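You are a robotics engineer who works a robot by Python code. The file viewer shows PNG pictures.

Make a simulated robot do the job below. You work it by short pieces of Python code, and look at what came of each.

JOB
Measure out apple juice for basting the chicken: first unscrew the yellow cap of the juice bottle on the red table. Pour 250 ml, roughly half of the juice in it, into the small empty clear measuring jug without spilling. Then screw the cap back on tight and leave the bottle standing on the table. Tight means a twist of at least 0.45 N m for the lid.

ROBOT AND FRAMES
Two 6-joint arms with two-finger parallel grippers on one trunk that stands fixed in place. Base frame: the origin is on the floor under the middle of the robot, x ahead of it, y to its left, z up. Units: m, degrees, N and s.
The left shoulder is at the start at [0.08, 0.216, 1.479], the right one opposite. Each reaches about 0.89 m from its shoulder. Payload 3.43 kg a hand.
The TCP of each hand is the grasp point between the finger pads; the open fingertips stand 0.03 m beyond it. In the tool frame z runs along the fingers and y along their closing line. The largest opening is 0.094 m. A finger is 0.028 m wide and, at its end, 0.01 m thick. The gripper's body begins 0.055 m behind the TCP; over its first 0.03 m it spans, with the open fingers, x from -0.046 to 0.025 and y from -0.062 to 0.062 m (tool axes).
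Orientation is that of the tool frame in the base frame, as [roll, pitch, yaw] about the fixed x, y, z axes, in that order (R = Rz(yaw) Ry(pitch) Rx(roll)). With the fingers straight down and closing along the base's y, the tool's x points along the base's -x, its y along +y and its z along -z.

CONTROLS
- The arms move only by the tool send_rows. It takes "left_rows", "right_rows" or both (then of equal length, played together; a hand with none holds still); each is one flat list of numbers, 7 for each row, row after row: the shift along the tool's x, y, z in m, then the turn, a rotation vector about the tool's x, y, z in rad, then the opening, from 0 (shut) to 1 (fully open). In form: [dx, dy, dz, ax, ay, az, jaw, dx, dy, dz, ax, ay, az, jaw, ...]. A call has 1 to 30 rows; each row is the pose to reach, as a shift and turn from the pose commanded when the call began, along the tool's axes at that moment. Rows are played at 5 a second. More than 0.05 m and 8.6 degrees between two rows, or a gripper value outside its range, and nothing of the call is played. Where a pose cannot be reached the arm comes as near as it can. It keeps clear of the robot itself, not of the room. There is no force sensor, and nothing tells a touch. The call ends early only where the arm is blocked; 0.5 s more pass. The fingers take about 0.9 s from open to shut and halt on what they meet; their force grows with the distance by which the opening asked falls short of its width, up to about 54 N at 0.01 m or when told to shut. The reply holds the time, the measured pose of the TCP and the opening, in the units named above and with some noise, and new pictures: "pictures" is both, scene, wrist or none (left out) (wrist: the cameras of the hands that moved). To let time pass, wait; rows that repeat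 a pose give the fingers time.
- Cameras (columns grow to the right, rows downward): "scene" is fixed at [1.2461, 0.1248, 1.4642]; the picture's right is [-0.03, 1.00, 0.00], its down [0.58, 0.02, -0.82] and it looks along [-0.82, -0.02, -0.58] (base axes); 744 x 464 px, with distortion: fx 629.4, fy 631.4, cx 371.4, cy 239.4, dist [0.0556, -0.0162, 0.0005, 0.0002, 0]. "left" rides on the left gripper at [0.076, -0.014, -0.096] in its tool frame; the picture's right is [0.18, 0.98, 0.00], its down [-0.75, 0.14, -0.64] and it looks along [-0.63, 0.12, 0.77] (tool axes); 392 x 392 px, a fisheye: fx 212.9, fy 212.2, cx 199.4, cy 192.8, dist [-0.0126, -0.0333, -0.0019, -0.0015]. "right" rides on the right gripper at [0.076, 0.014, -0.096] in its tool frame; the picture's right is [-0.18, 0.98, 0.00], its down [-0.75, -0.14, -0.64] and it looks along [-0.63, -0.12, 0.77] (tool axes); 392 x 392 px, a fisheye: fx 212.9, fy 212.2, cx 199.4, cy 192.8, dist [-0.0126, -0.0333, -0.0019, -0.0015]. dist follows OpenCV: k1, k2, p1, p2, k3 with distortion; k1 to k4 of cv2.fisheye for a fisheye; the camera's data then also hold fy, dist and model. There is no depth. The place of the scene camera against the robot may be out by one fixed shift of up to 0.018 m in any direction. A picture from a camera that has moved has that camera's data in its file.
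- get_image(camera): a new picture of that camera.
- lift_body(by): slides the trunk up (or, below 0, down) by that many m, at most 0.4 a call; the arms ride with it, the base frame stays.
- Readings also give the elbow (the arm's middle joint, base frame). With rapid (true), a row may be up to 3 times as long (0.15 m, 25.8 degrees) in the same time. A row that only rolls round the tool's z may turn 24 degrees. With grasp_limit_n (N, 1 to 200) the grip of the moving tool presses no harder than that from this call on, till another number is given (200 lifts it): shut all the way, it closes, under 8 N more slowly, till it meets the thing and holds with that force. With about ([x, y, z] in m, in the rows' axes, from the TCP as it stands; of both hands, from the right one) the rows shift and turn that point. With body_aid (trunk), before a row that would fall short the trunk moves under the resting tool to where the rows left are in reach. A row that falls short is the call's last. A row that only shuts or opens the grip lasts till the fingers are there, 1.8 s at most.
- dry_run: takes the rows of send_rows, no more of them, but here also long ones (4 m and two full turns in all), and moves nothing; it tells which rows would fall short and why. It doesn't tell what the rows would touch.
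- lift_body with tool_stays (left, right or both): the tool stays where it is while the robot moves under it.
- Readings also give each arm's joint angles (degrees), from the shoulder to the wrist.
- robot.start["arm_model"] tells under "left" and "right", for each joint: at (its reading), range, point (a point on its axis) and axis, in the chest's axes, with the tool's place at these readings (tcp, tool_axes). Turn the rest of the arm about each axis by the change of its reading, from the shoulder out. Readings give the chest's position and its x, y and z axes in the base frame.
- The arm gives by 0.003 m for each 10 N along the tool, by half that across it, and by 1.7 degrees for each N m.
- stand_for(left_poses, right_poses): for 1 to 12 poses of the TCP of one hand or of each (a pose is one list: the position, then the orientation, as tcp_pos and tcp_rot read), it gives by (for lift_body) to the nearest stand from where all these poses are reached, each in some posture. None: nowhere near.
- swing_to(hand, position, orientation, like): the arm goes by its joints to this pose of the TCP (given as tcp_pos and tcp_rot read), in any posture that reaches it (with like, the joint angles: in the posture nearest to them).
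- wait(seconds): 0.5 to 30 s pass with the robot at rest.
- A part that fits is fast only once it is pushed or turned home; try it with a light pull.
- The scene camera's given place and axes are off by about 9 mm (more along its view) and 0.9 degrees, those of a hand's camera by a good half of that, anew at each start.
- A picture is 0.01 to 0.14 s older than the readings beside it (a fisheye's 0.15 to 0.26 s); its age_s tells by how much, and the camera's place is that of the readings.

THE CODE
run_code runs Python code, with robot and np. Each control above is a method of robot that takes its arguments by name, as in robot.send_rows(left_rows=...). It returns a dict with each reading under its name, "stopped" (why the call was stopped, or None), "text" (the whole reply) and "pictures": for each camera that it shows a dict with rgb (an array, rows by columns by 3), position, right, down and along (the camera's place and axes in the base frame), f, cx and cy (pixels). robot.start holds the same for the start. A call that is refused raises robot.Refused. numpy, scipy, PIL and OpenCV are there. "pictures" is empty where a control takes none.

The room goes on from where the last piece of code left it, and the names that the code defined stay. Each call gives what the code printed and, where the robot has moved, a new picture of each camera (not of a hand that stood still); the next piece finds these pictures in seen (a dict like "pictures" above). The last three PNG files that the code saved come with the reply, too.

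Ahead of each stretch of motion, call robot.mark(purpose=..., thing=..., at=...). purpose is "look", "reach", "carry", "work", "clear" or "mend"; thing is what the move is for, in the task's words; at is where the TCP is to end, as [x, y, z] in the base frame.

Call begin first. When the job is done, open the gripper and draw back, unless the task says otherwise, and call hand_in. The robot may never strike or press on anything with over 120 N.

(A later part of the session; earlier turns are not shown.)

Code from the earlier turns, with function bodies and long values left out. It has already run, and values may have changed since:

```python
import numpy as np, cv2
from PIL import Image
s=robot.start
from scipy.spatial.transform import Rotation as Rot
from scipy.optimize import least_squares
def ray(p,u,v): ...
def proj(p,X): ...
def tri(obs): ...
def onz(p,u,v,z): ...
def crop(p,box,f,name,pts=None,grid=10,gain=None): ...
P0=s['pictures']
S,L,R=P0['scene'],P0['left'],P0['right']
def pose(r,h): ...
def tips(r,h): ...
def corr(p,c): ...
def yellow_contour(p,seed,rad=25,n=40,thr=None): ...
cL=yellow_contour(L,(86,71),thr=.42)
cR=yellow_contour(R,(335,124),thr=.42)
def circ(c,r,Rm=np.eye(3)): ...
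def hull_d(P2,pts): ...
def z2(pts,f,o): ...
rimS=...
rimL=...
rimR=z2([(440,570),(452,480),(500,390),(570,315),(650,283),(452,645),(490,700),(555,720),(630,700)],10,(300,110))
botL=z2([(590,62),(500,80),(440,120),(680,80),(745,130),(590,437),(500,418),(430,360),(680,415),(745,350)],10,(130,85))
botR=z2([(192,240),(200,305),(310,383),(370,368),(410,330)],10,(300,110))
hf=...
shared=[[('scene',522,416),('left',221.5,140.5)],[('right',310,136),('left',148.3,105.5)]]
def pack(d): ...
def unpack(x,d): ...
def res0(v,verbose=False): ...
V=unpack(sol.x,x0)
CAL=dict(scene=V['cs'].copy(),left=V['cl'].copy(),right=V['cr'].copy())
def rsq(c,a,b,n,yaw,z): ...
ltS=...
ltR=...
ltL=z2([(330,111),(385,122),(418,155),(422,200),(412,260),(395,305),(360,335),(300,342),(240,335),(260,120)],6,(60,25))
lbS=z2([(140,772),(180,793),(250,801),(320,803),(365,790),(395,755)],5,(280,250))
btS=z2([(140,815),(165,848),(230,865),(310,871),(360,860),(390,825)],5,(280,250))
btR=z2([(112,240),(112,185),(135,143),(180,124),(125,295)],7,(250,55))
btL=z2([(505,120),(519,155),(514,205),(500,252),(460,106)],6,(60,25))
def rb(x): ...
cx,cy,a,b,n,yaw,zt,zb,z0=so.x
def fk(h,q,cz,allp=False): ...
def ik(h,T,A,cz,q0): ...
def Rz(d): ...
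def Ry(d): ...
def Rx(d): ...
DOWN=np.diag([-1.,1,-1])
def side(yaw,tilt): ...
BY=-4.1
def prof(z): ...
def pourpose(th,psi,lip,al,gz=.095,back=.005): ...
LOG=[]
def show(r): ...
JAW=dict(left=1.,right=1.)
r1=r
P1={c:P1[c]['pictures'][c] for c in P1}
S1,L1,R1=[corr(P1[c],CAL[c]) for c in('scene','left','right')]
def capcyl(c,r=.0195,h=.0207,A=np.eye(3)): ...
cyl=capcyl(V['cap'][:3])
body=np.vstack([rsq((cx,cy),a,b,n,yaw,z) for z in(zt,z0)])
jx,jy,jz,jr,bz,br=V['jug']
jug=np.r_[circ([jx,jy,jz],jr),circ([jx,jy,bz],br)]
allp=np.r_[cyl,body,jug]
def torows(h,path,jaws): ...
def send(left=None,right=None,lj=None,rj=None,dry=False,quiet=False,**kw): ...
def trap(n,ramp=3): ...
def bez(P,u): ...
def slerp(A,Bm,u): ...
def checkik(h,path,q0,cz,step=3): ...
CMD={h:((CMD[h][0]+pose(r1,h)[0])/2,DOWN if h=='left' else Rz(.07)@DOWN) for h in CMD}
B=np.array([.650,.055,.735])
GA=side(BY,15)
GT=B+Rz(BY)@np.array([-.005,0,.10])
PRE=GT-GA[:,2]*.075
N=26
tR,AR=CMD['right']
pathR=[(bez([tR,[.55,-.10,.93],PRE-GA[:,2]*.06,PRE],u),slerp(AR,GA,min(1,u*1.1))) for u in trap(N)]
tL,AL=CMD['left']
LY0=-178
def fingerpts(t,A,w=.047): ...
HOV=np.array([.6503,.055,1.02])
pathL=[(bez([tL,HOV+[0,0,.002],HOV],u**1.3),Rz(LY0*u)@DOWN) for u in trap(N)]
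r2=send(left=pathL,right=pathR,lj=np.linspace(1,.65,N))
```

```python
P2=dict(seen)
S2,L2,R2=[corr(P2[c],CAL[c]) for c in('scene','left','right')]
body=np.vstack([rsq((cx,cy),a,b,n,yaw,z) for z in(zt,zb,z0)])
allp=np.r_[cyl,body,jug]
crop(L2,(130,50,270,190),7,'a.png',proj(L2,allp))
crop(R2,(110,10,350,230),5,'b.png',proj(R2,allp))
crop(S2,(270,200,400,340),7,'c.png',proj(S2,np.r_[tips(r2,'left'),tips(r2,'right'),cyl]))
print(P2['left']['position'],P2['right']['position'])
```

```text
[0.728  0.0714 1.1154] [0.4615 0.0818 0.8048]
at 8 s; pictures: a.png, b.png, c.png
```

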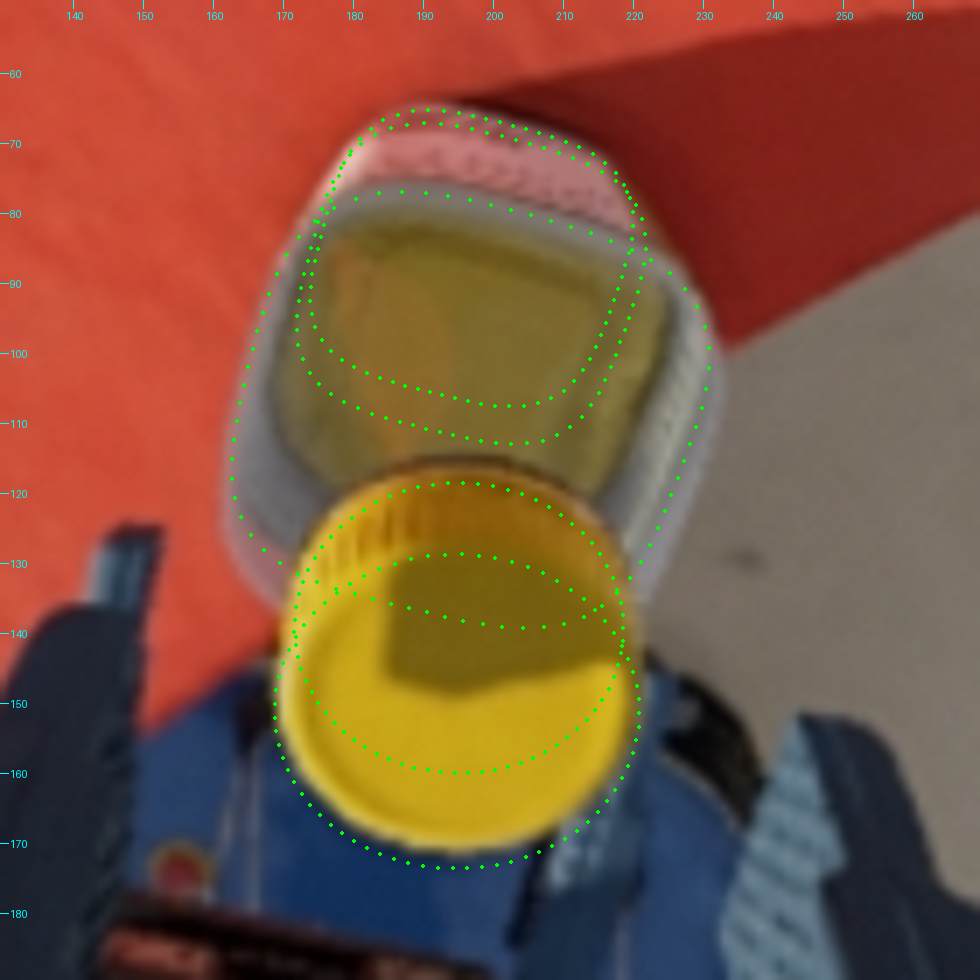

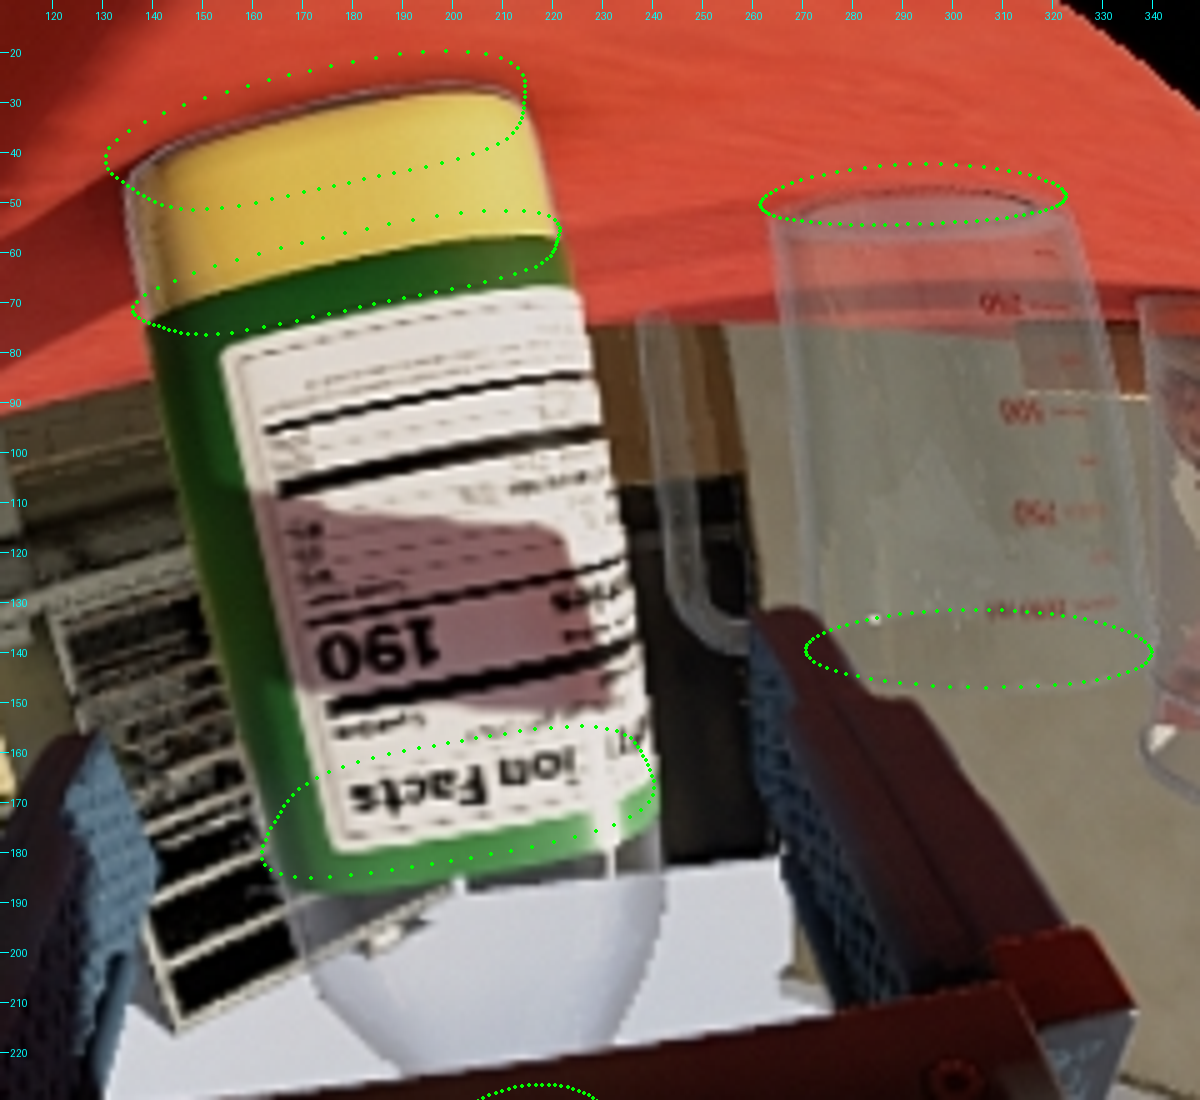

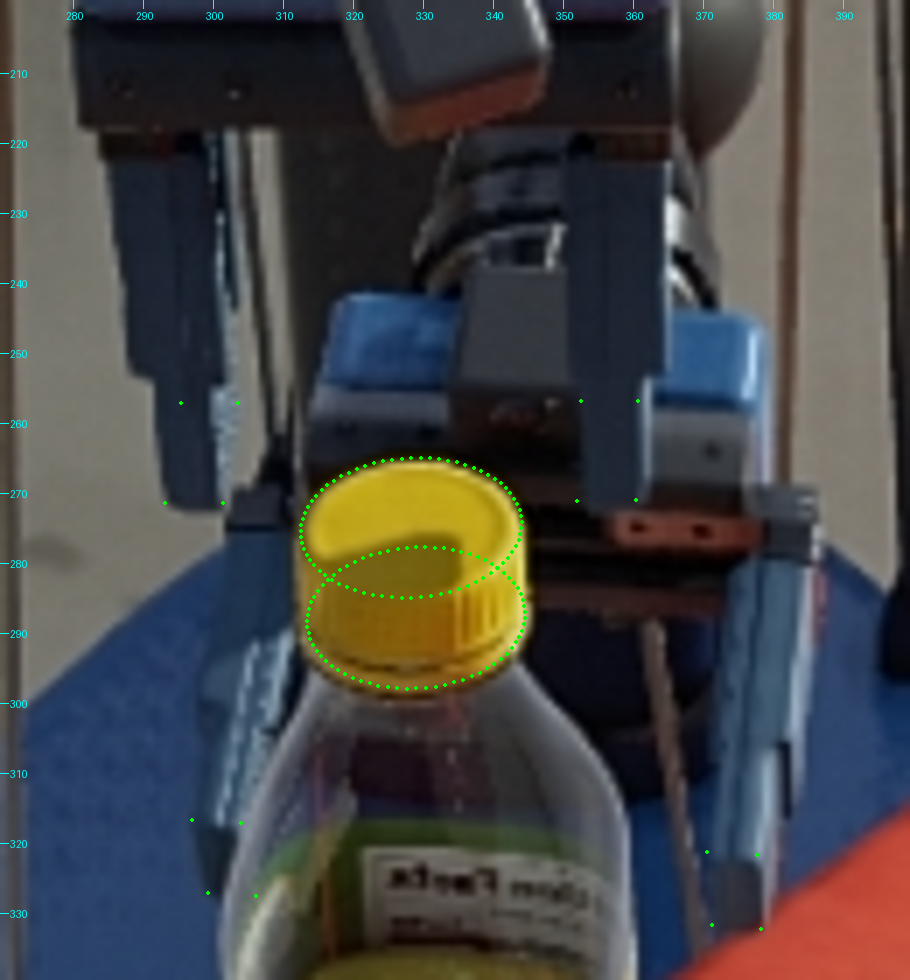

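```python
capL2=z2([(278,690),(290,760),(340,820),(400,845),(460,851),(530,836),(590,795),(630,735),(642,680),(298,570),(340,505),(400,467),(465,456),(540,470),(595,512),(630,570)],7,(130,50))
capL1=z2([(47,345),(58,400),(100,437),(135,430),(55,300),(85,260),(170,221),(205,235),(227,280),(226,335),(200,383)],5,(10,30))
capR1=z2([(597,640),(610,580),(650,520),(700,496),(615,690),(650,745),(690,766)],6,(270,70))
capS=z2([(203,160),(225,122),(270,101),(335,95),(400,105),(450,135),(480,175)],1,(0,0))[:0]
capS=z2([(203,200),(222,140),(270,108),(350,96),(430,110),(478,150),(496,200),(502,290),(485,345),(430,387),(350,399),(270,388),(215,345),(205,280)],9,(290,255))
ltR2=z2([(275,872),(310,890),(370,895),(450,882),(550,865),(620,847),(655,815)],5,(110,10))
lbR2=z2([(152,320),(200,297),(300,265),(400,245),(500,234),(555,236)],5,(110,10))
btR2=z2([(135,172),(200,135),(300,102),(400,83),(460,80),(515,97)],5,(110,10))
sideR2=z2([(145,320),(190,520),(225,680),(262,835),(560,235),(595,400),(630,590),(657,790)],5,(110,10))
ltL2=z2([(350,187),(400,176),(480,182),(560,203),(630,230),(680,265)],7,(130,50))
rimL1=z2([(652,680),(680,765),(760,835),(870,858),(960,842),(1030,800),(860,517),(780,528),(950,535)],5,(10,30))
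botL1=z2([(880,380),(810,400),(950,400),(880,607),(810,585),(950,587),(755,495),(1005,495)],5,(10,30))
botR2=z2([(775,215),(830,197),(920,188),(1010,193),(1062,205)],5,(110,10))
rimR2=z2([(880,692),(950,697),(1020,697),(1100,685)],5,(110,10))
VIEWS=dict(L0=('left',P0['left']),R0=('right',P0['right']),L1=('left',P1['left']),R1=('right',P1['right']),L2=('left',P2['left']),R2=('right',P2['right']))
x1={k:v.copy() for k,v in V.items()}
x1['ring']=np.array([.02]);x1['bot']=np.array([.65,.055,.0377,3.4,-.07,.87,.768,.738]);x1['nui']=np.zeros(36)
def res1(v,verbose=False):
    r={}
    C={'S':corr(S,v['cs'])}
    for i,(k,(h,p)) in enumerate(VIEWS.items()):
        C[k]=corr(p,v['c'+h[0]]+v['nui'][6*i:6*i+6])
    C0=dict(left=corr(L,v['cl']),right=corr(R,v['cr']))
    r['nui']=(v['nui'].reshape(6,6)/[.0007,.0007,.0007,.001,.001,.001]).ravel()
    r['prior']=np.r_[v['cs'][:3]/.009,v['cs'][3:]/.009,v['cl'][:3]/.003,v['cl'][3:]/.0055,v['cr'][:3]/.003,v['cr'][3:]/.0055,(v['tip']-[.0135,.03,0])/[.001,.001,.0005],(v['scr'][0]-.02)/.005,(v['led'][0]-.025)/.005]
    hw,tz,dw=v['tip'];w=.047+dw
    for h in('left','right'):
        p=P0[h];Rm=pose(s,h)[1];t=p['position']-Rm@np.array([.076,-.014 if h=='left' else .014,-.096]);W=lambda X:np.array(X)@Rm.T+t
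        sx,a_,b_,sz=v['scr']
        r[h+'scr']=(proj(C0[h],W([[sx,-a_,sz],[sx,-b_,sz],[sx,b_,sz],[sx,a_,sz]]))-hf[h]['scr']).ravel()/.7
        lx,lz=v['led'][:2]
        r[h+'led']=(proj(C0[h],W([[lx,y,lz] for y in v['led'][2:]]))-hf[h]['led']).ravel()/.7
        r[h+'tip']=(proj(C0[h],W([[hw,-w,tz],[-hw,-w,tz],[hw,w,tz],[-hw,w,tz]]))-hf[h]['tip']).ravel()/1
        t=pose(s,h)[0]
        if h=='right': r['sr']=(proj(C['S'],W([[-hw,-w,tz],[hw,-w,tz],[-hw,w,tz]]))-[(128.5,200.5),(135.8,188.3),(209,202.2)]).ravel()/1
        else: r['sl']=(proj(C['S'],W([[-hw,-w,tz],[-hw,w,tz],[hw,w,tz]]))-[(428.2,192),(521.7,193.3),(517.5,180.5)]).ravel()/1
    Rm=pose(r2,'left')[1];t=np.array([.6505,.0548,1.0203]);w2=.0305+dw
    r['sl2']=(proj(C['S'],np.array([[hw,-w2,tz],[hw,w2,tz]])@Rm.T+t)-z2([(578,507),(219,510)],7,(270,200))).ravel()/.7
    cx,cy,cz,cr_,ch=v['cap'];cyl=np.r_[circ([cx,cy,cz],cr_-.0007),circ([cx,cy,cz-.001],cr_),circ([cx,cy,cz-ch],v['ring'][0])]
    for n,c,off in(('S',capS,0),('L0',cL,-.4),('R0',cR,-.7),('L1',capL1,0),('R1',capR1,0),('L2',capL2,0)): r['cap'+n]=(hull_d(proj(C[n],cyl),c)-off)/(1.5 if off else .8)
    jx,jy,jz,jr,bz,br=v['jug']
    for n,c in(('S',rimS),('L0',rimL),('R0',rimR),('L1',rimL1),('R2',rimR2)): r['rim'+n]=hull_d(proj(C[n],circ([jx,jy,jz],jr)),c)/.8
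    for n,c in(('L0',botL),('R0',botR),('L1',botL1),('R2',botR2)): r['bot'+n]=hull_d(proj(C[n],circ([jx,jy,bz],br)),c)/1.2
    bx,by,ba,bn,byaw,zt,zb,z0=v['bot'];sq=lambda z,d=0:rsq((bx,by),ba-d,ba-d,bn,byaw,z)
    r['coax']=np.array([bx-cx,by-cy,(z0-bz)/3])/.0003
    for n,c in(('S',ltS),('R0',ltR),('L0',ltL),('R2',ltR2),('L2',ltL2)): r['lt'+n]=hull_d(proj(C[n],sq(zt)),c)/1
    for n,c in(('S',lbS),('R2',lbR2)): r['lb'+n]=hull_d(proj(C[n],sq(zb)),c)/1
    for n,c in(('S',btS),('R0',btR),('L0',btL),('R2',btR2)): r['bt'+n]=hull_d(proj(C[n],np.r_[sq(z0+.001,.003),sq(z0+.005)]),c)/1.2
    r['side']=hull_d(proj(C['R2'],np.r_[sq(zb),sq((zb+zt)/2),sq(zt)]),sideR2)/1
    r['fl']=np.r_[proj(C['R0'],[*v['fl'],0])[0]-[146,179.7],proj(C['L0'],[*v['fl'],0])[0]-[68.5,141.5]]/1
    for i,ob in enumerate(shared):
        r['sh%d'%i]=np.concatenate([proj(C[dict(scene='S',left='L0',right='R0')[n]],v['sh'][3*i:3*i+3])[0]-[u,w_] for n,u,w_ in ob])/1.2
    if verbose:
        for k in r: print(k,np.round(np.sqrt(np.mean(r[k]**2)),2),end='; ')
    return np.concatenate(list(r.values()))
sol=least_squares(lambda x:res1(unpack(x,x1)),pack(x1),x_scale=.01,loss='soft_l1',max_nfev=30)
V1=unpack(sol.x,x1);res1(V1,True);print()
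sd=unpack(np.sqrt(np.diag(np.linalg.inv(sol.jac.T@sol.jac))),x1)
for k in V1: 
    if k!='nui': print(k,V1[k],sd[k])
print(V1['nui'].reshape(6,6),np.degrees(V1['bot'][4]))
```

```text
nui 0.45; prior 1.32; leftscr 0.25; leftled 0.28; lefttip 0.32; sl 0.13; rightscr 0.25; rightled 0.22; righttip 0.84; sr 0.39; sl2 0.55; capS 0.49; capL0 0.39; capR0 0.3; capL1 0.36; capR1 0.67; capL2 0.63; rimS 0.58; rimL0 0.44; rimR0 0.66; rimL1 0.7; rimR2 0.65; botL0 0.66; botR0 0.44; botL1 0.19; botR2 0.42; coax 0.42; ltS 0.34; ltR0 0.61; ltL0 0.24; ltR2 0.48; ltL2 0.38; lbS 0.49; lbR2 0.26; btS 0.31; btR0 0.3; btL0 0.17; btR2 0.23; side 0.48; fl 0.27; sh0 0.06; sh1 0.16; 
cs [ 0.0029  0.0066 -0.0074 -0.0066 -0.0022  0.0001] [0.0034 0.0033 0.0021 0.004  0.0046 0.0021]
cl [ 0.0027 -0.0012  0.0007 -0.0177  0.0017  0.0097] [0.0004 0.0008 0.0009 0.0031 0.0027 0.0026]
cr [ 0.0011  0.0045 -0.0083  0.0003  0.0142  0.0117] [0.0006 0.0008 0.0009 0.0033 0.0031 0.0025]
scr [ 0.0231  0.0395  0.0216 -0.0641] [0.0015 0.0011 0.0006 0.0013]
led [ 0.0246 -0.0893  0.0065 -0.0072  0.0037] [0.0016 0.001  0.0003 0.0003 0.0002]
tip [0.0131 0.0294 0.0006] [0.0003 0.001  0.0003]
cap [0.651  0.0548 0.9765 0.0196 0.0219] [0.0005 0.0004 0.0011 0.0003 0.0009]
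jug [0.7786 0.2118 0.8848 0.0591 0.7397 0.05  ] [0.0008 0.0007 0.001  0.0003 0.0013 0.0007]
sh [0.7799 0.2836 0.8808 0.7672 0.118  0.7742] [0.0019 0.0014 0.0027 0.0035 0.0024 0.0063]
fl [ 1.3386 -0.6326] [0.0079 0.0069]
ring [0.0202] [0.0003]
bot [ 0.6511  0.0548  0.0376  3.2348 -0.0476  0.8726  0.7699  0.7391] [0.0006 0.0005 0.0004 0.2422 0.0299 0.001  0.001  0.0011]
[[ 0.0002 -0.0004 -0.0004  0.0002  0.0001  0.0002]
 [ 0.0003  0.0005 -0.0004 -0.0003  0.0002  0.0002]
 [-0.0003  0.0002  0.0007 -0.0001 -0.0001 -0.0001]
 [ 0.0004  0.0006 -0.0002 -0.0001  0.0002  0.0002]
 [-0.0002  0.0008  0.0004 -0.0003 -0.0001 -0.0001]
 [-0.0001 -0.0005 -0.0002  0.0003  0.     -0.0001]] -2.7292521885453143
at 8 s; pictures: none, as the robot has not moved
```

```python
CAL=dict(scene=V1['cs'].copy(),left=V1['cl'].copy(),right=V1['cr'].copy())
B=np.array([.651,.0548,.7395]);BY=-3.5;GA=side(BY,15);GT=B+Rz(BY)@np.array([-.005,0,.095])
CAPG=np.array([.651,.0548,.991])
def line(h,t,A,n,ramp=2):
    t0,A0=CMD[h];return [(t0+(np.array(t)-t0)*u,slerp(A0,A,u)) for u in trap(n,ramp)]
pR=line('right',GT,GA,7);pL=line('left',CAPG,CMD['left'][1],7)
robot.mark(purpose='reach',thing='juice bottle and its yellow cap',at=GT.tolist())
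r=send(left=pL,right=pR,quiet=True)
show(r)
r3=send(right=[CMD['right']],rj=0,grasp_limit_n=40)
```

```text
t 9.5 stopped None chest z 1.3611
left [0.651  0.0531 0.9903] [-179.9, 0.0, 1.9] w 0.0608 q [-15.9, 44.7, 0.0, 64.0, -0.1, -108.9, -162.2] | err mm [ 0.  -1.7 -0.7] deg [ 0.1  0.  -0.1]
right [0.6454 0.0533 0.8351] [179.6, 75.1, 176.2] w 0.0941 q [-37.4, 24.9, 0.0, 41.8, -94.7, -39.4, 108.8] | err mm [-0.6 -1.8  0.6] deg [ 0.1  -0.11  0.09]
t 11.1 stopped None chest z 1.3611
left [0.6509 0.0533 0.9903] [-179.9, 0.0, 1.9] w 0.0608 q [-15.8, 44.7, 0.0, 64.1, -0.1, -108.9, -162.2] | err mm [-0.1 -1.5 -0.7] deg [ 0.1  0.  -0.1]
right [0.6458 0.0533 0.8354] [179.4, 75.1, 176.0] w 0.0777 q [-37.4, 24.9, 0.0, 41.8, -94.8, -39.3, 108.8] | err mm [-0.2 -1.8  0.9] deg [ 0.15 -0.11  0.08]
at 11 s; pictures: scene, right, left
```

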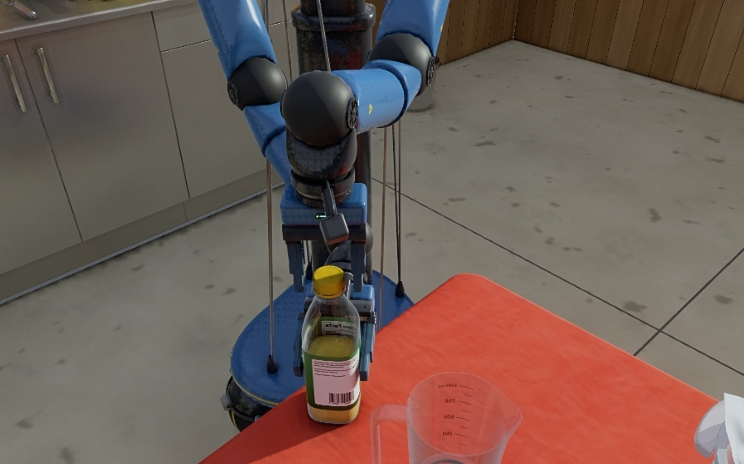

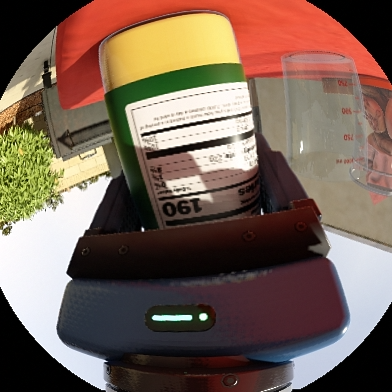

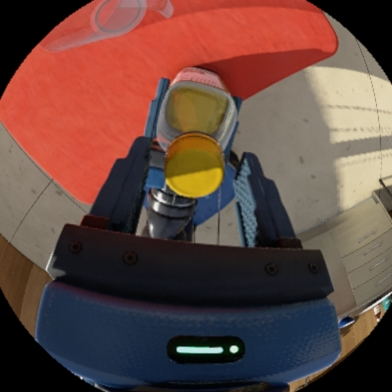

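```python
P3=dict(seen);S3,L3,R3=[corr(P3[c],CAL[c]) for c in('scene','left','right')]
def toolcam(h):
    # corrected camera expressed in the tool frame
    p=P0[h];Rm=pose(s,h)[1];q=dict(p)
    q['position']=np.array([.076,-.014 if h=='left' else .014,-.096])
    for k in('right','down','along'): q[k]=Rm.T@p[k]
    return corr(q,CAL[h])
TL=toolcam('left');TR=toolcam('right')
def capmodel(c,A=np.eye(3),ring=True):
    c=np.array(c);u=A[:,2]
    return np.r_[circ(c,.0189,A),circ(c-u*.001,.0196,A),circ(c-u*.0219,.0202,A) if ring else circ(c-u*.018,.0196,A)]
ax=np.array([[0,0,z] for z in np.arange(0,.04,.005)])
crop(L3,(135,110,260,220),8,'a.png',proj(TL,np.r_[capmodel([0,0,.0145],DOWN),ax]))
crop(S3,(280,230,390,320),9,'b.png',proj(S3,np.r_[tips(r3,'left'),capmodel(V1['cap'][:3])[::2]]))
print(r3['chest position'],r3['chest axes'])
for h in('left','right'): print(fk(h,r3[h+'_joint angles'],r3['chest position'][2])[0])
```

```text
[0.0017, 0.0013, 1.3611] [[1.0, 0.0, -0.0003], [0.0, 1.0, 0.0], [0.0003, 0.0, 1.0]]
[0.6514 0.0548 0.9923]
[0.6459 0.0546 0.836 ]
at 11 s; pictures: a.png, b.png
```

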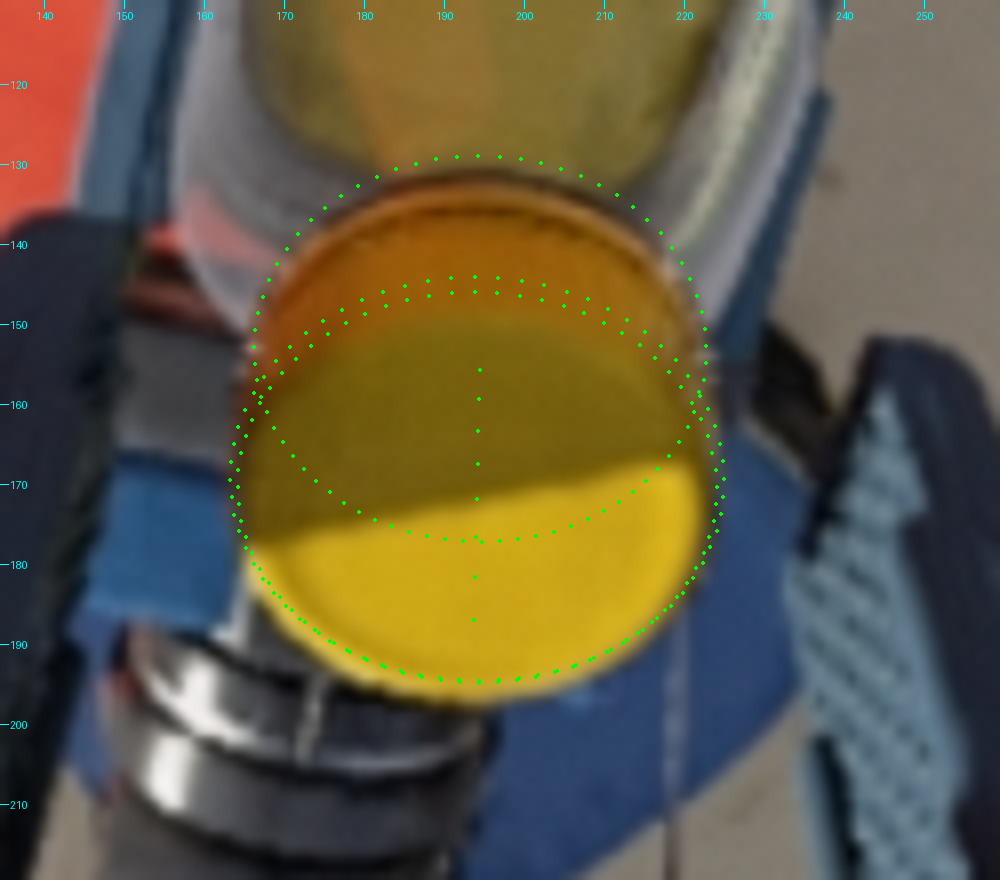

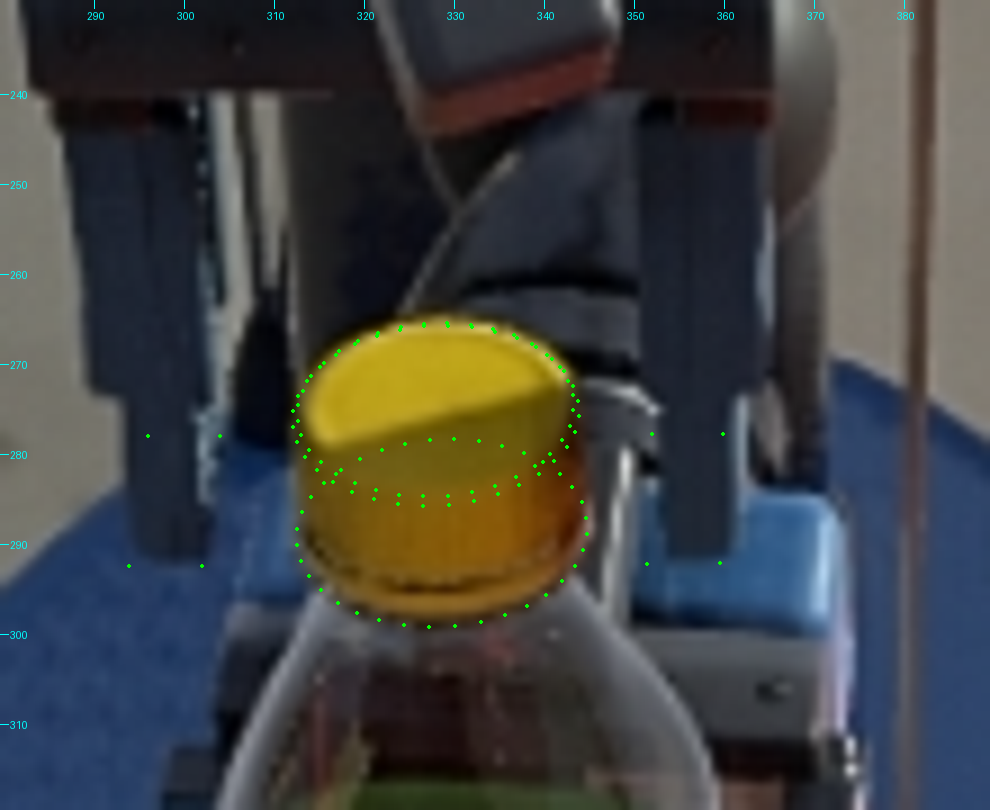

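```python
CAPG=np.array([.6498,.0548,.991])
robot.mark(purpose='work',thing='yellow cap',at=(CAPG+[0,0,.002]).tolist())
AL0=CMD['left'][1]
r4=send(left=[(CAPG,AL0),(CAPG,AL0)],lj=[.65,0],pictures='wrist')
P4=r4['pictures']
def twist(h,deg,dz,n,ramp=3):
    t0,A0=CMD[h];return [(t0+np.array([0,0,dz])*u,Rz(deg*u)@A0) for u in trap(n,ramp)]
p=twist('left',160,.0012,21,2)
r5=send(left=p)
```

```text
t 12.8 stopped None chest z 1.3611
left [0.6503 0.0547 0.9904] [-179.9, 0.0, 1.9] w 0.0395 q [-15.9, 44.4, 0.0, 64.7, -0.1, -109.2, -162.2] | err mm [ 0.5 -0.1 -0.6] deg [ 0.1  0.  -0.1]
right [0.6456 0.0534 0.8354] [179.4, 75.1, 176.0] w 0.0777 q [-37.4, 24.9, 0.0, 42.0, -94.7, -39.4, 108.8] | err mm [-0.4 -1.7  0.9] deg [ 0.15 -0.11  0.08]
t 17.2 stopped None chest z 1.3611
left [0.6489 0.0542 0.9922] [-179.8, 0.2, 161.8] w 0.0395 q [-15.7, 44.3, 0.0, 65.1, 0.2, -109.2, -2.4] | err mm [-0.9 -0.6  0. ] deg [-0.25 -0.13 -0.2 ]
right [0.6456 0.0537 0.8353] [179.3, 75.0, 176.0] w 0.0777 q [-37.4, 24.9, 0.0, 41.9, -94.6, -39.2, 108.7] | err mm [-0.4 -1.4  0.8] deg [ 0.18 -0.01  0.18]
at 17 s; pictures: scene, left
```

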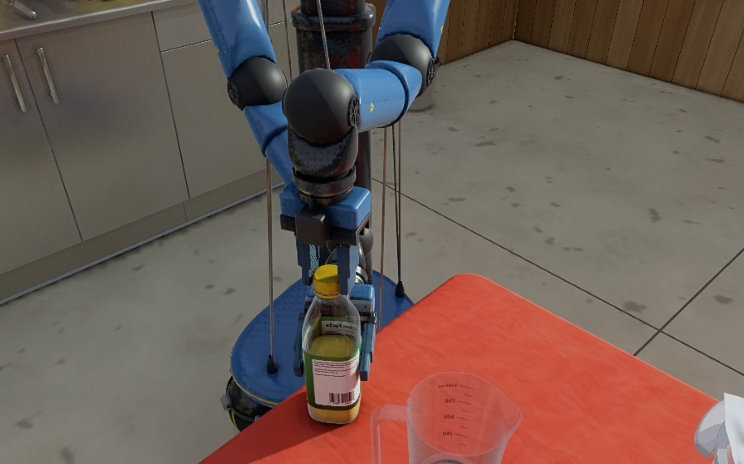

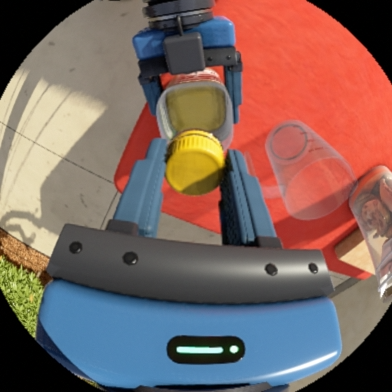

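```python
P5=dict(seen)
def hcat(ims,name):
    H=max(i.height for i in ims);W=sum(i.width for i in ims);o=Image.new('RGB',(W,H));x=0
    for i in ims: o.paste(i,(x,0));x+=i.width
    o.save(name)
hcat([crop(p['scene'],(298,252,362,312),10,'a.png') for p in(P3,P5)],'a.png')
hcat([crop(p['left'],(145,115,245,210),7,'b.png',proj(TL,capmodel([0,0,.013],DOWN)[::2])) for p in(P4,P5)],'b.png')
```

```text
at 17 s; pictures: a.png, b.png
```

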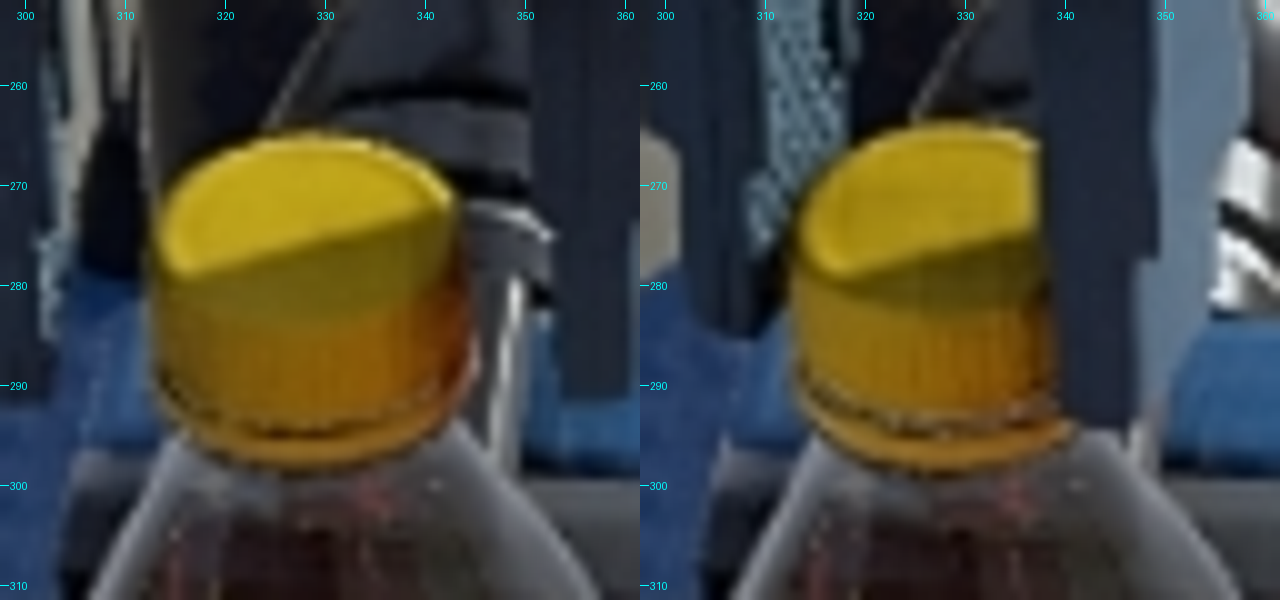

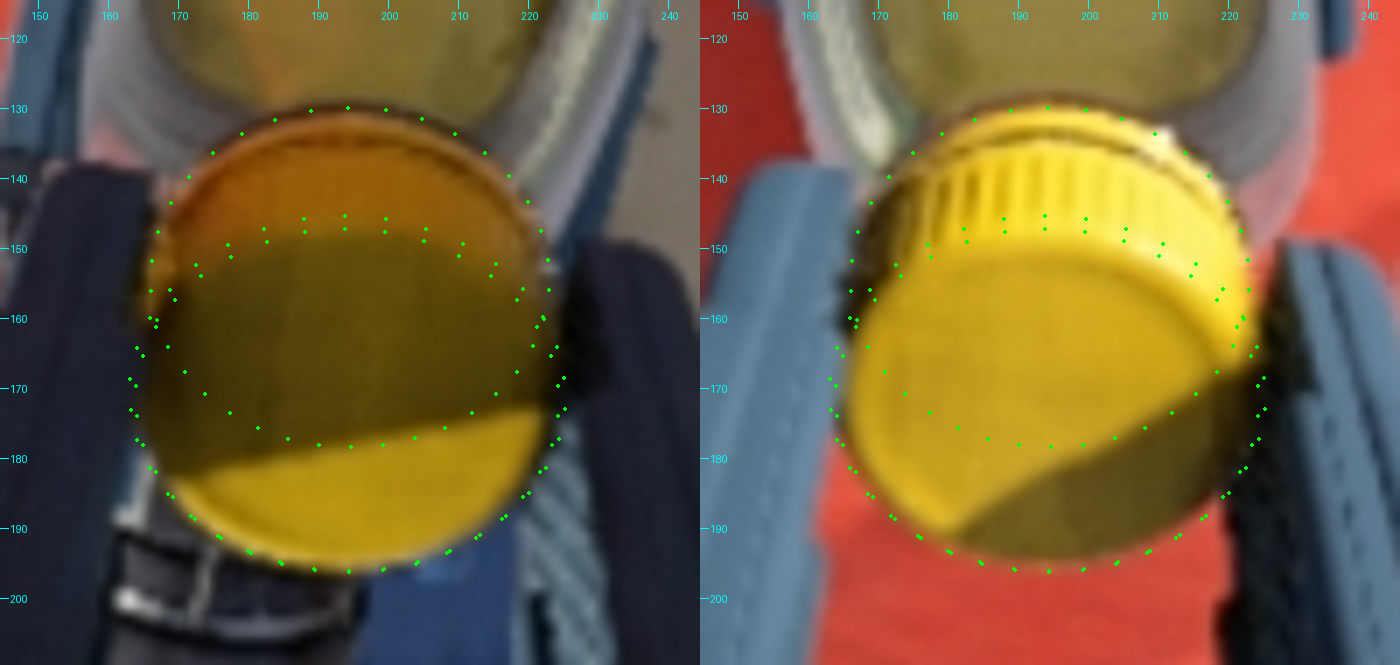

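```python
p=twist('left',168,.0022,22,2)
r6=send(left=p)
```

```text
t 22.4 stopped None chest z 1.3611
left [0.6489 0.0535 0.9955] [-179.9, 0.2, -29.9] w 0.0395 q [-15.9, 44.6, 0.0, 65.1, -0.1, -109.8, 165.9] | err mm [-0.9 -1.3  1.1] deg [0.19 0.12 0.1 ]
right [0.6457 0.0537 0.8353] [179.3, 75.0, 175.9] w 0.0777 q [-37.4, 25.0, 0.0, 41.8, -94.5, -39.3, 108.6] | err mm [-0.3 -1.4  0.8] deg [ 0.18 -0.01  0.08]
at 22 s; pictures: scene, left
```

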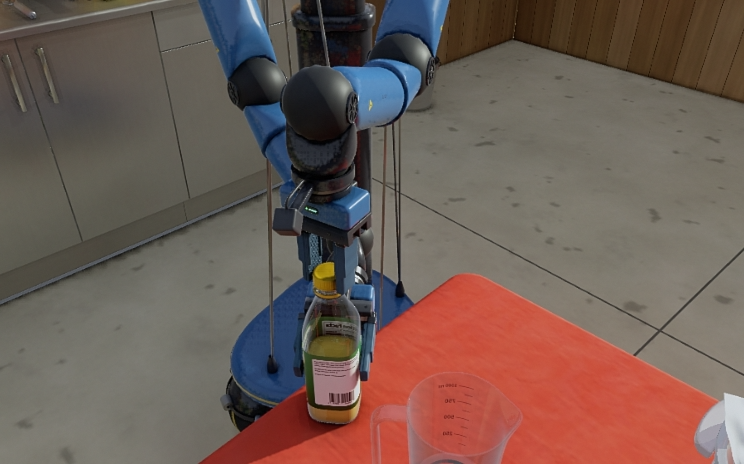

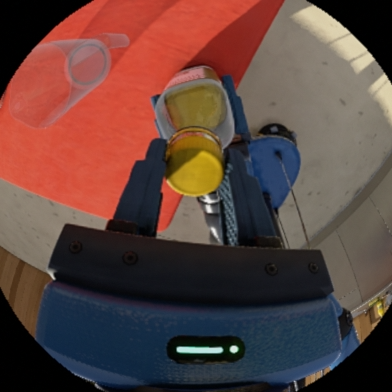

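```python
P6=dict(seen);FREE=CMD['left']
r7=send(left=twist('left',0,.004,2,0),pictures='both');P7=r7['pictures']
hcat([crop(p['scene'],(298,252,362,312),10,'a.png') for p in(P6,P7)],'a.png')
hcat([crop(p['left'],(145,105,245,210),7,'b.png') for p in(P6,P7)],'b.png')
```

```text
t 23.1 stopped None chest z 1.3611
left [0.6504 0.0547 0.9976] [-179.9, 0.2, -30.0] w 0.0395 q [-15.9, 44.8, 0.0, 65.3, -0.1, -110.2, 165.9] | err mm [ 0.6 -0.1 -0.8] deg [ 0.19  0.12 -0.  ]
right [0.6458 0.0537 0.8353] [179.4, 74.9, 176.0] w 0.0777 q [-37.4, 25.0, 0.0, 41.8, -94.5, -39.3, 108.6] | err mm [-0.2 -1.4  0.8] deg [0.16 0.09 0.08]
at 23 s; pictures: scene, left, a.png, b.png
```

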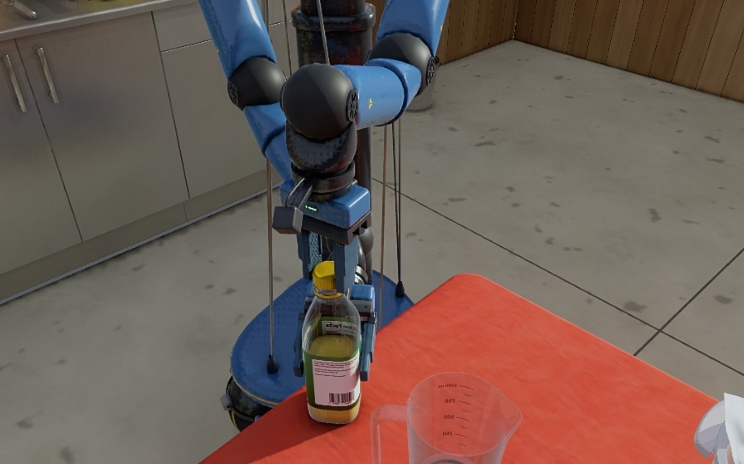

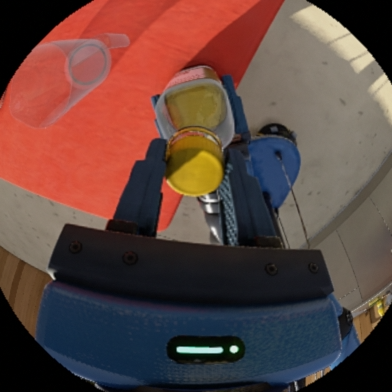

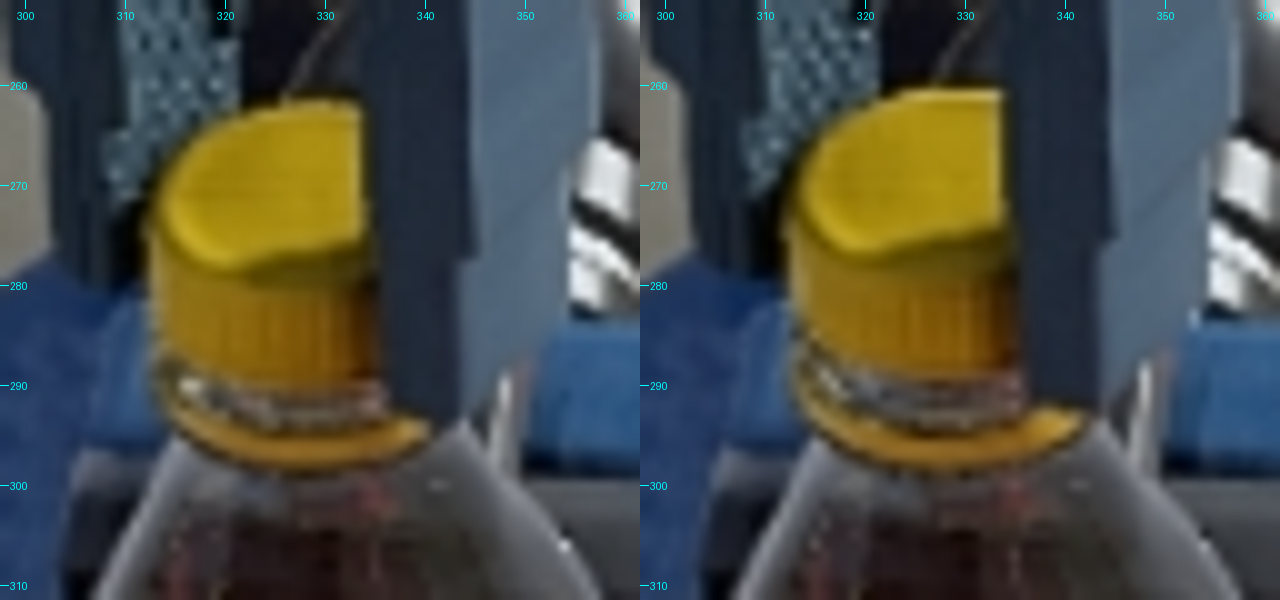

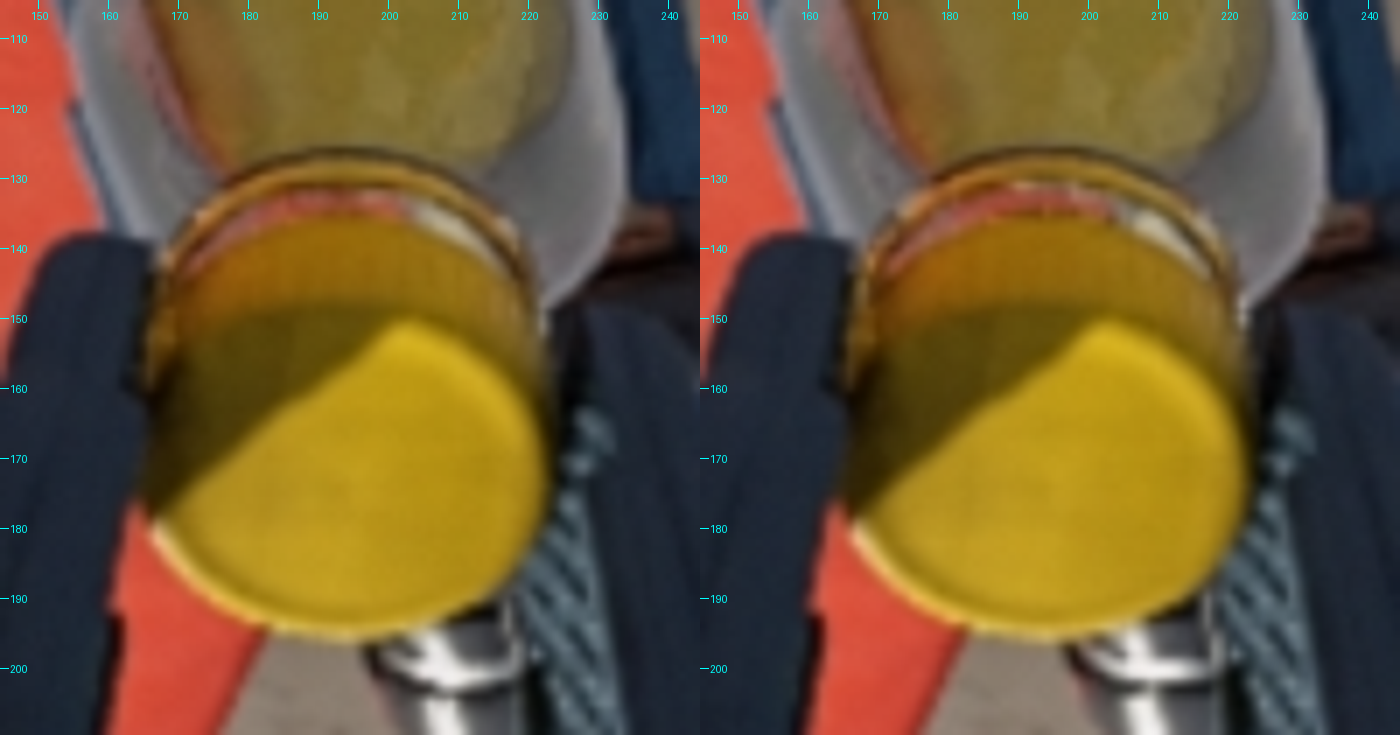

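```python
def grab(*cs): return {c:robot.get_image(camera=c)['pictures'][c] for c in (cs or('scene','left','right'))}
P7b=grab('scene','left')
hcat([crop(p['scene'],(298,252,362,312),10,'a.png') for p in(P6,P7b)],'a.png')
hcat([crop(p['left'],(145,105,245,210),7,'b.png') for p in(P6,P7b)],'b.png')
for rr in(r4,r5,r6,r7): print(fk('left',rr['left_joint angles'],1.3611)[0],rr['left_tcp_pos'])
```

```text
[0.6496 0.0542 0.9925] [0.6503, 0.0547, 0.9904]
[0.6501 0.055  0.9936] [0.6489, 0.0542, 0.9922]
[0.6497 0.0542 0.9967] [0.6489, 0.0535, 0.9955]
[0.65   0.0541 0.9999] [0.6504, 0.0547, 0.9976]
at 23 s; pictures: a.png, b.png
```

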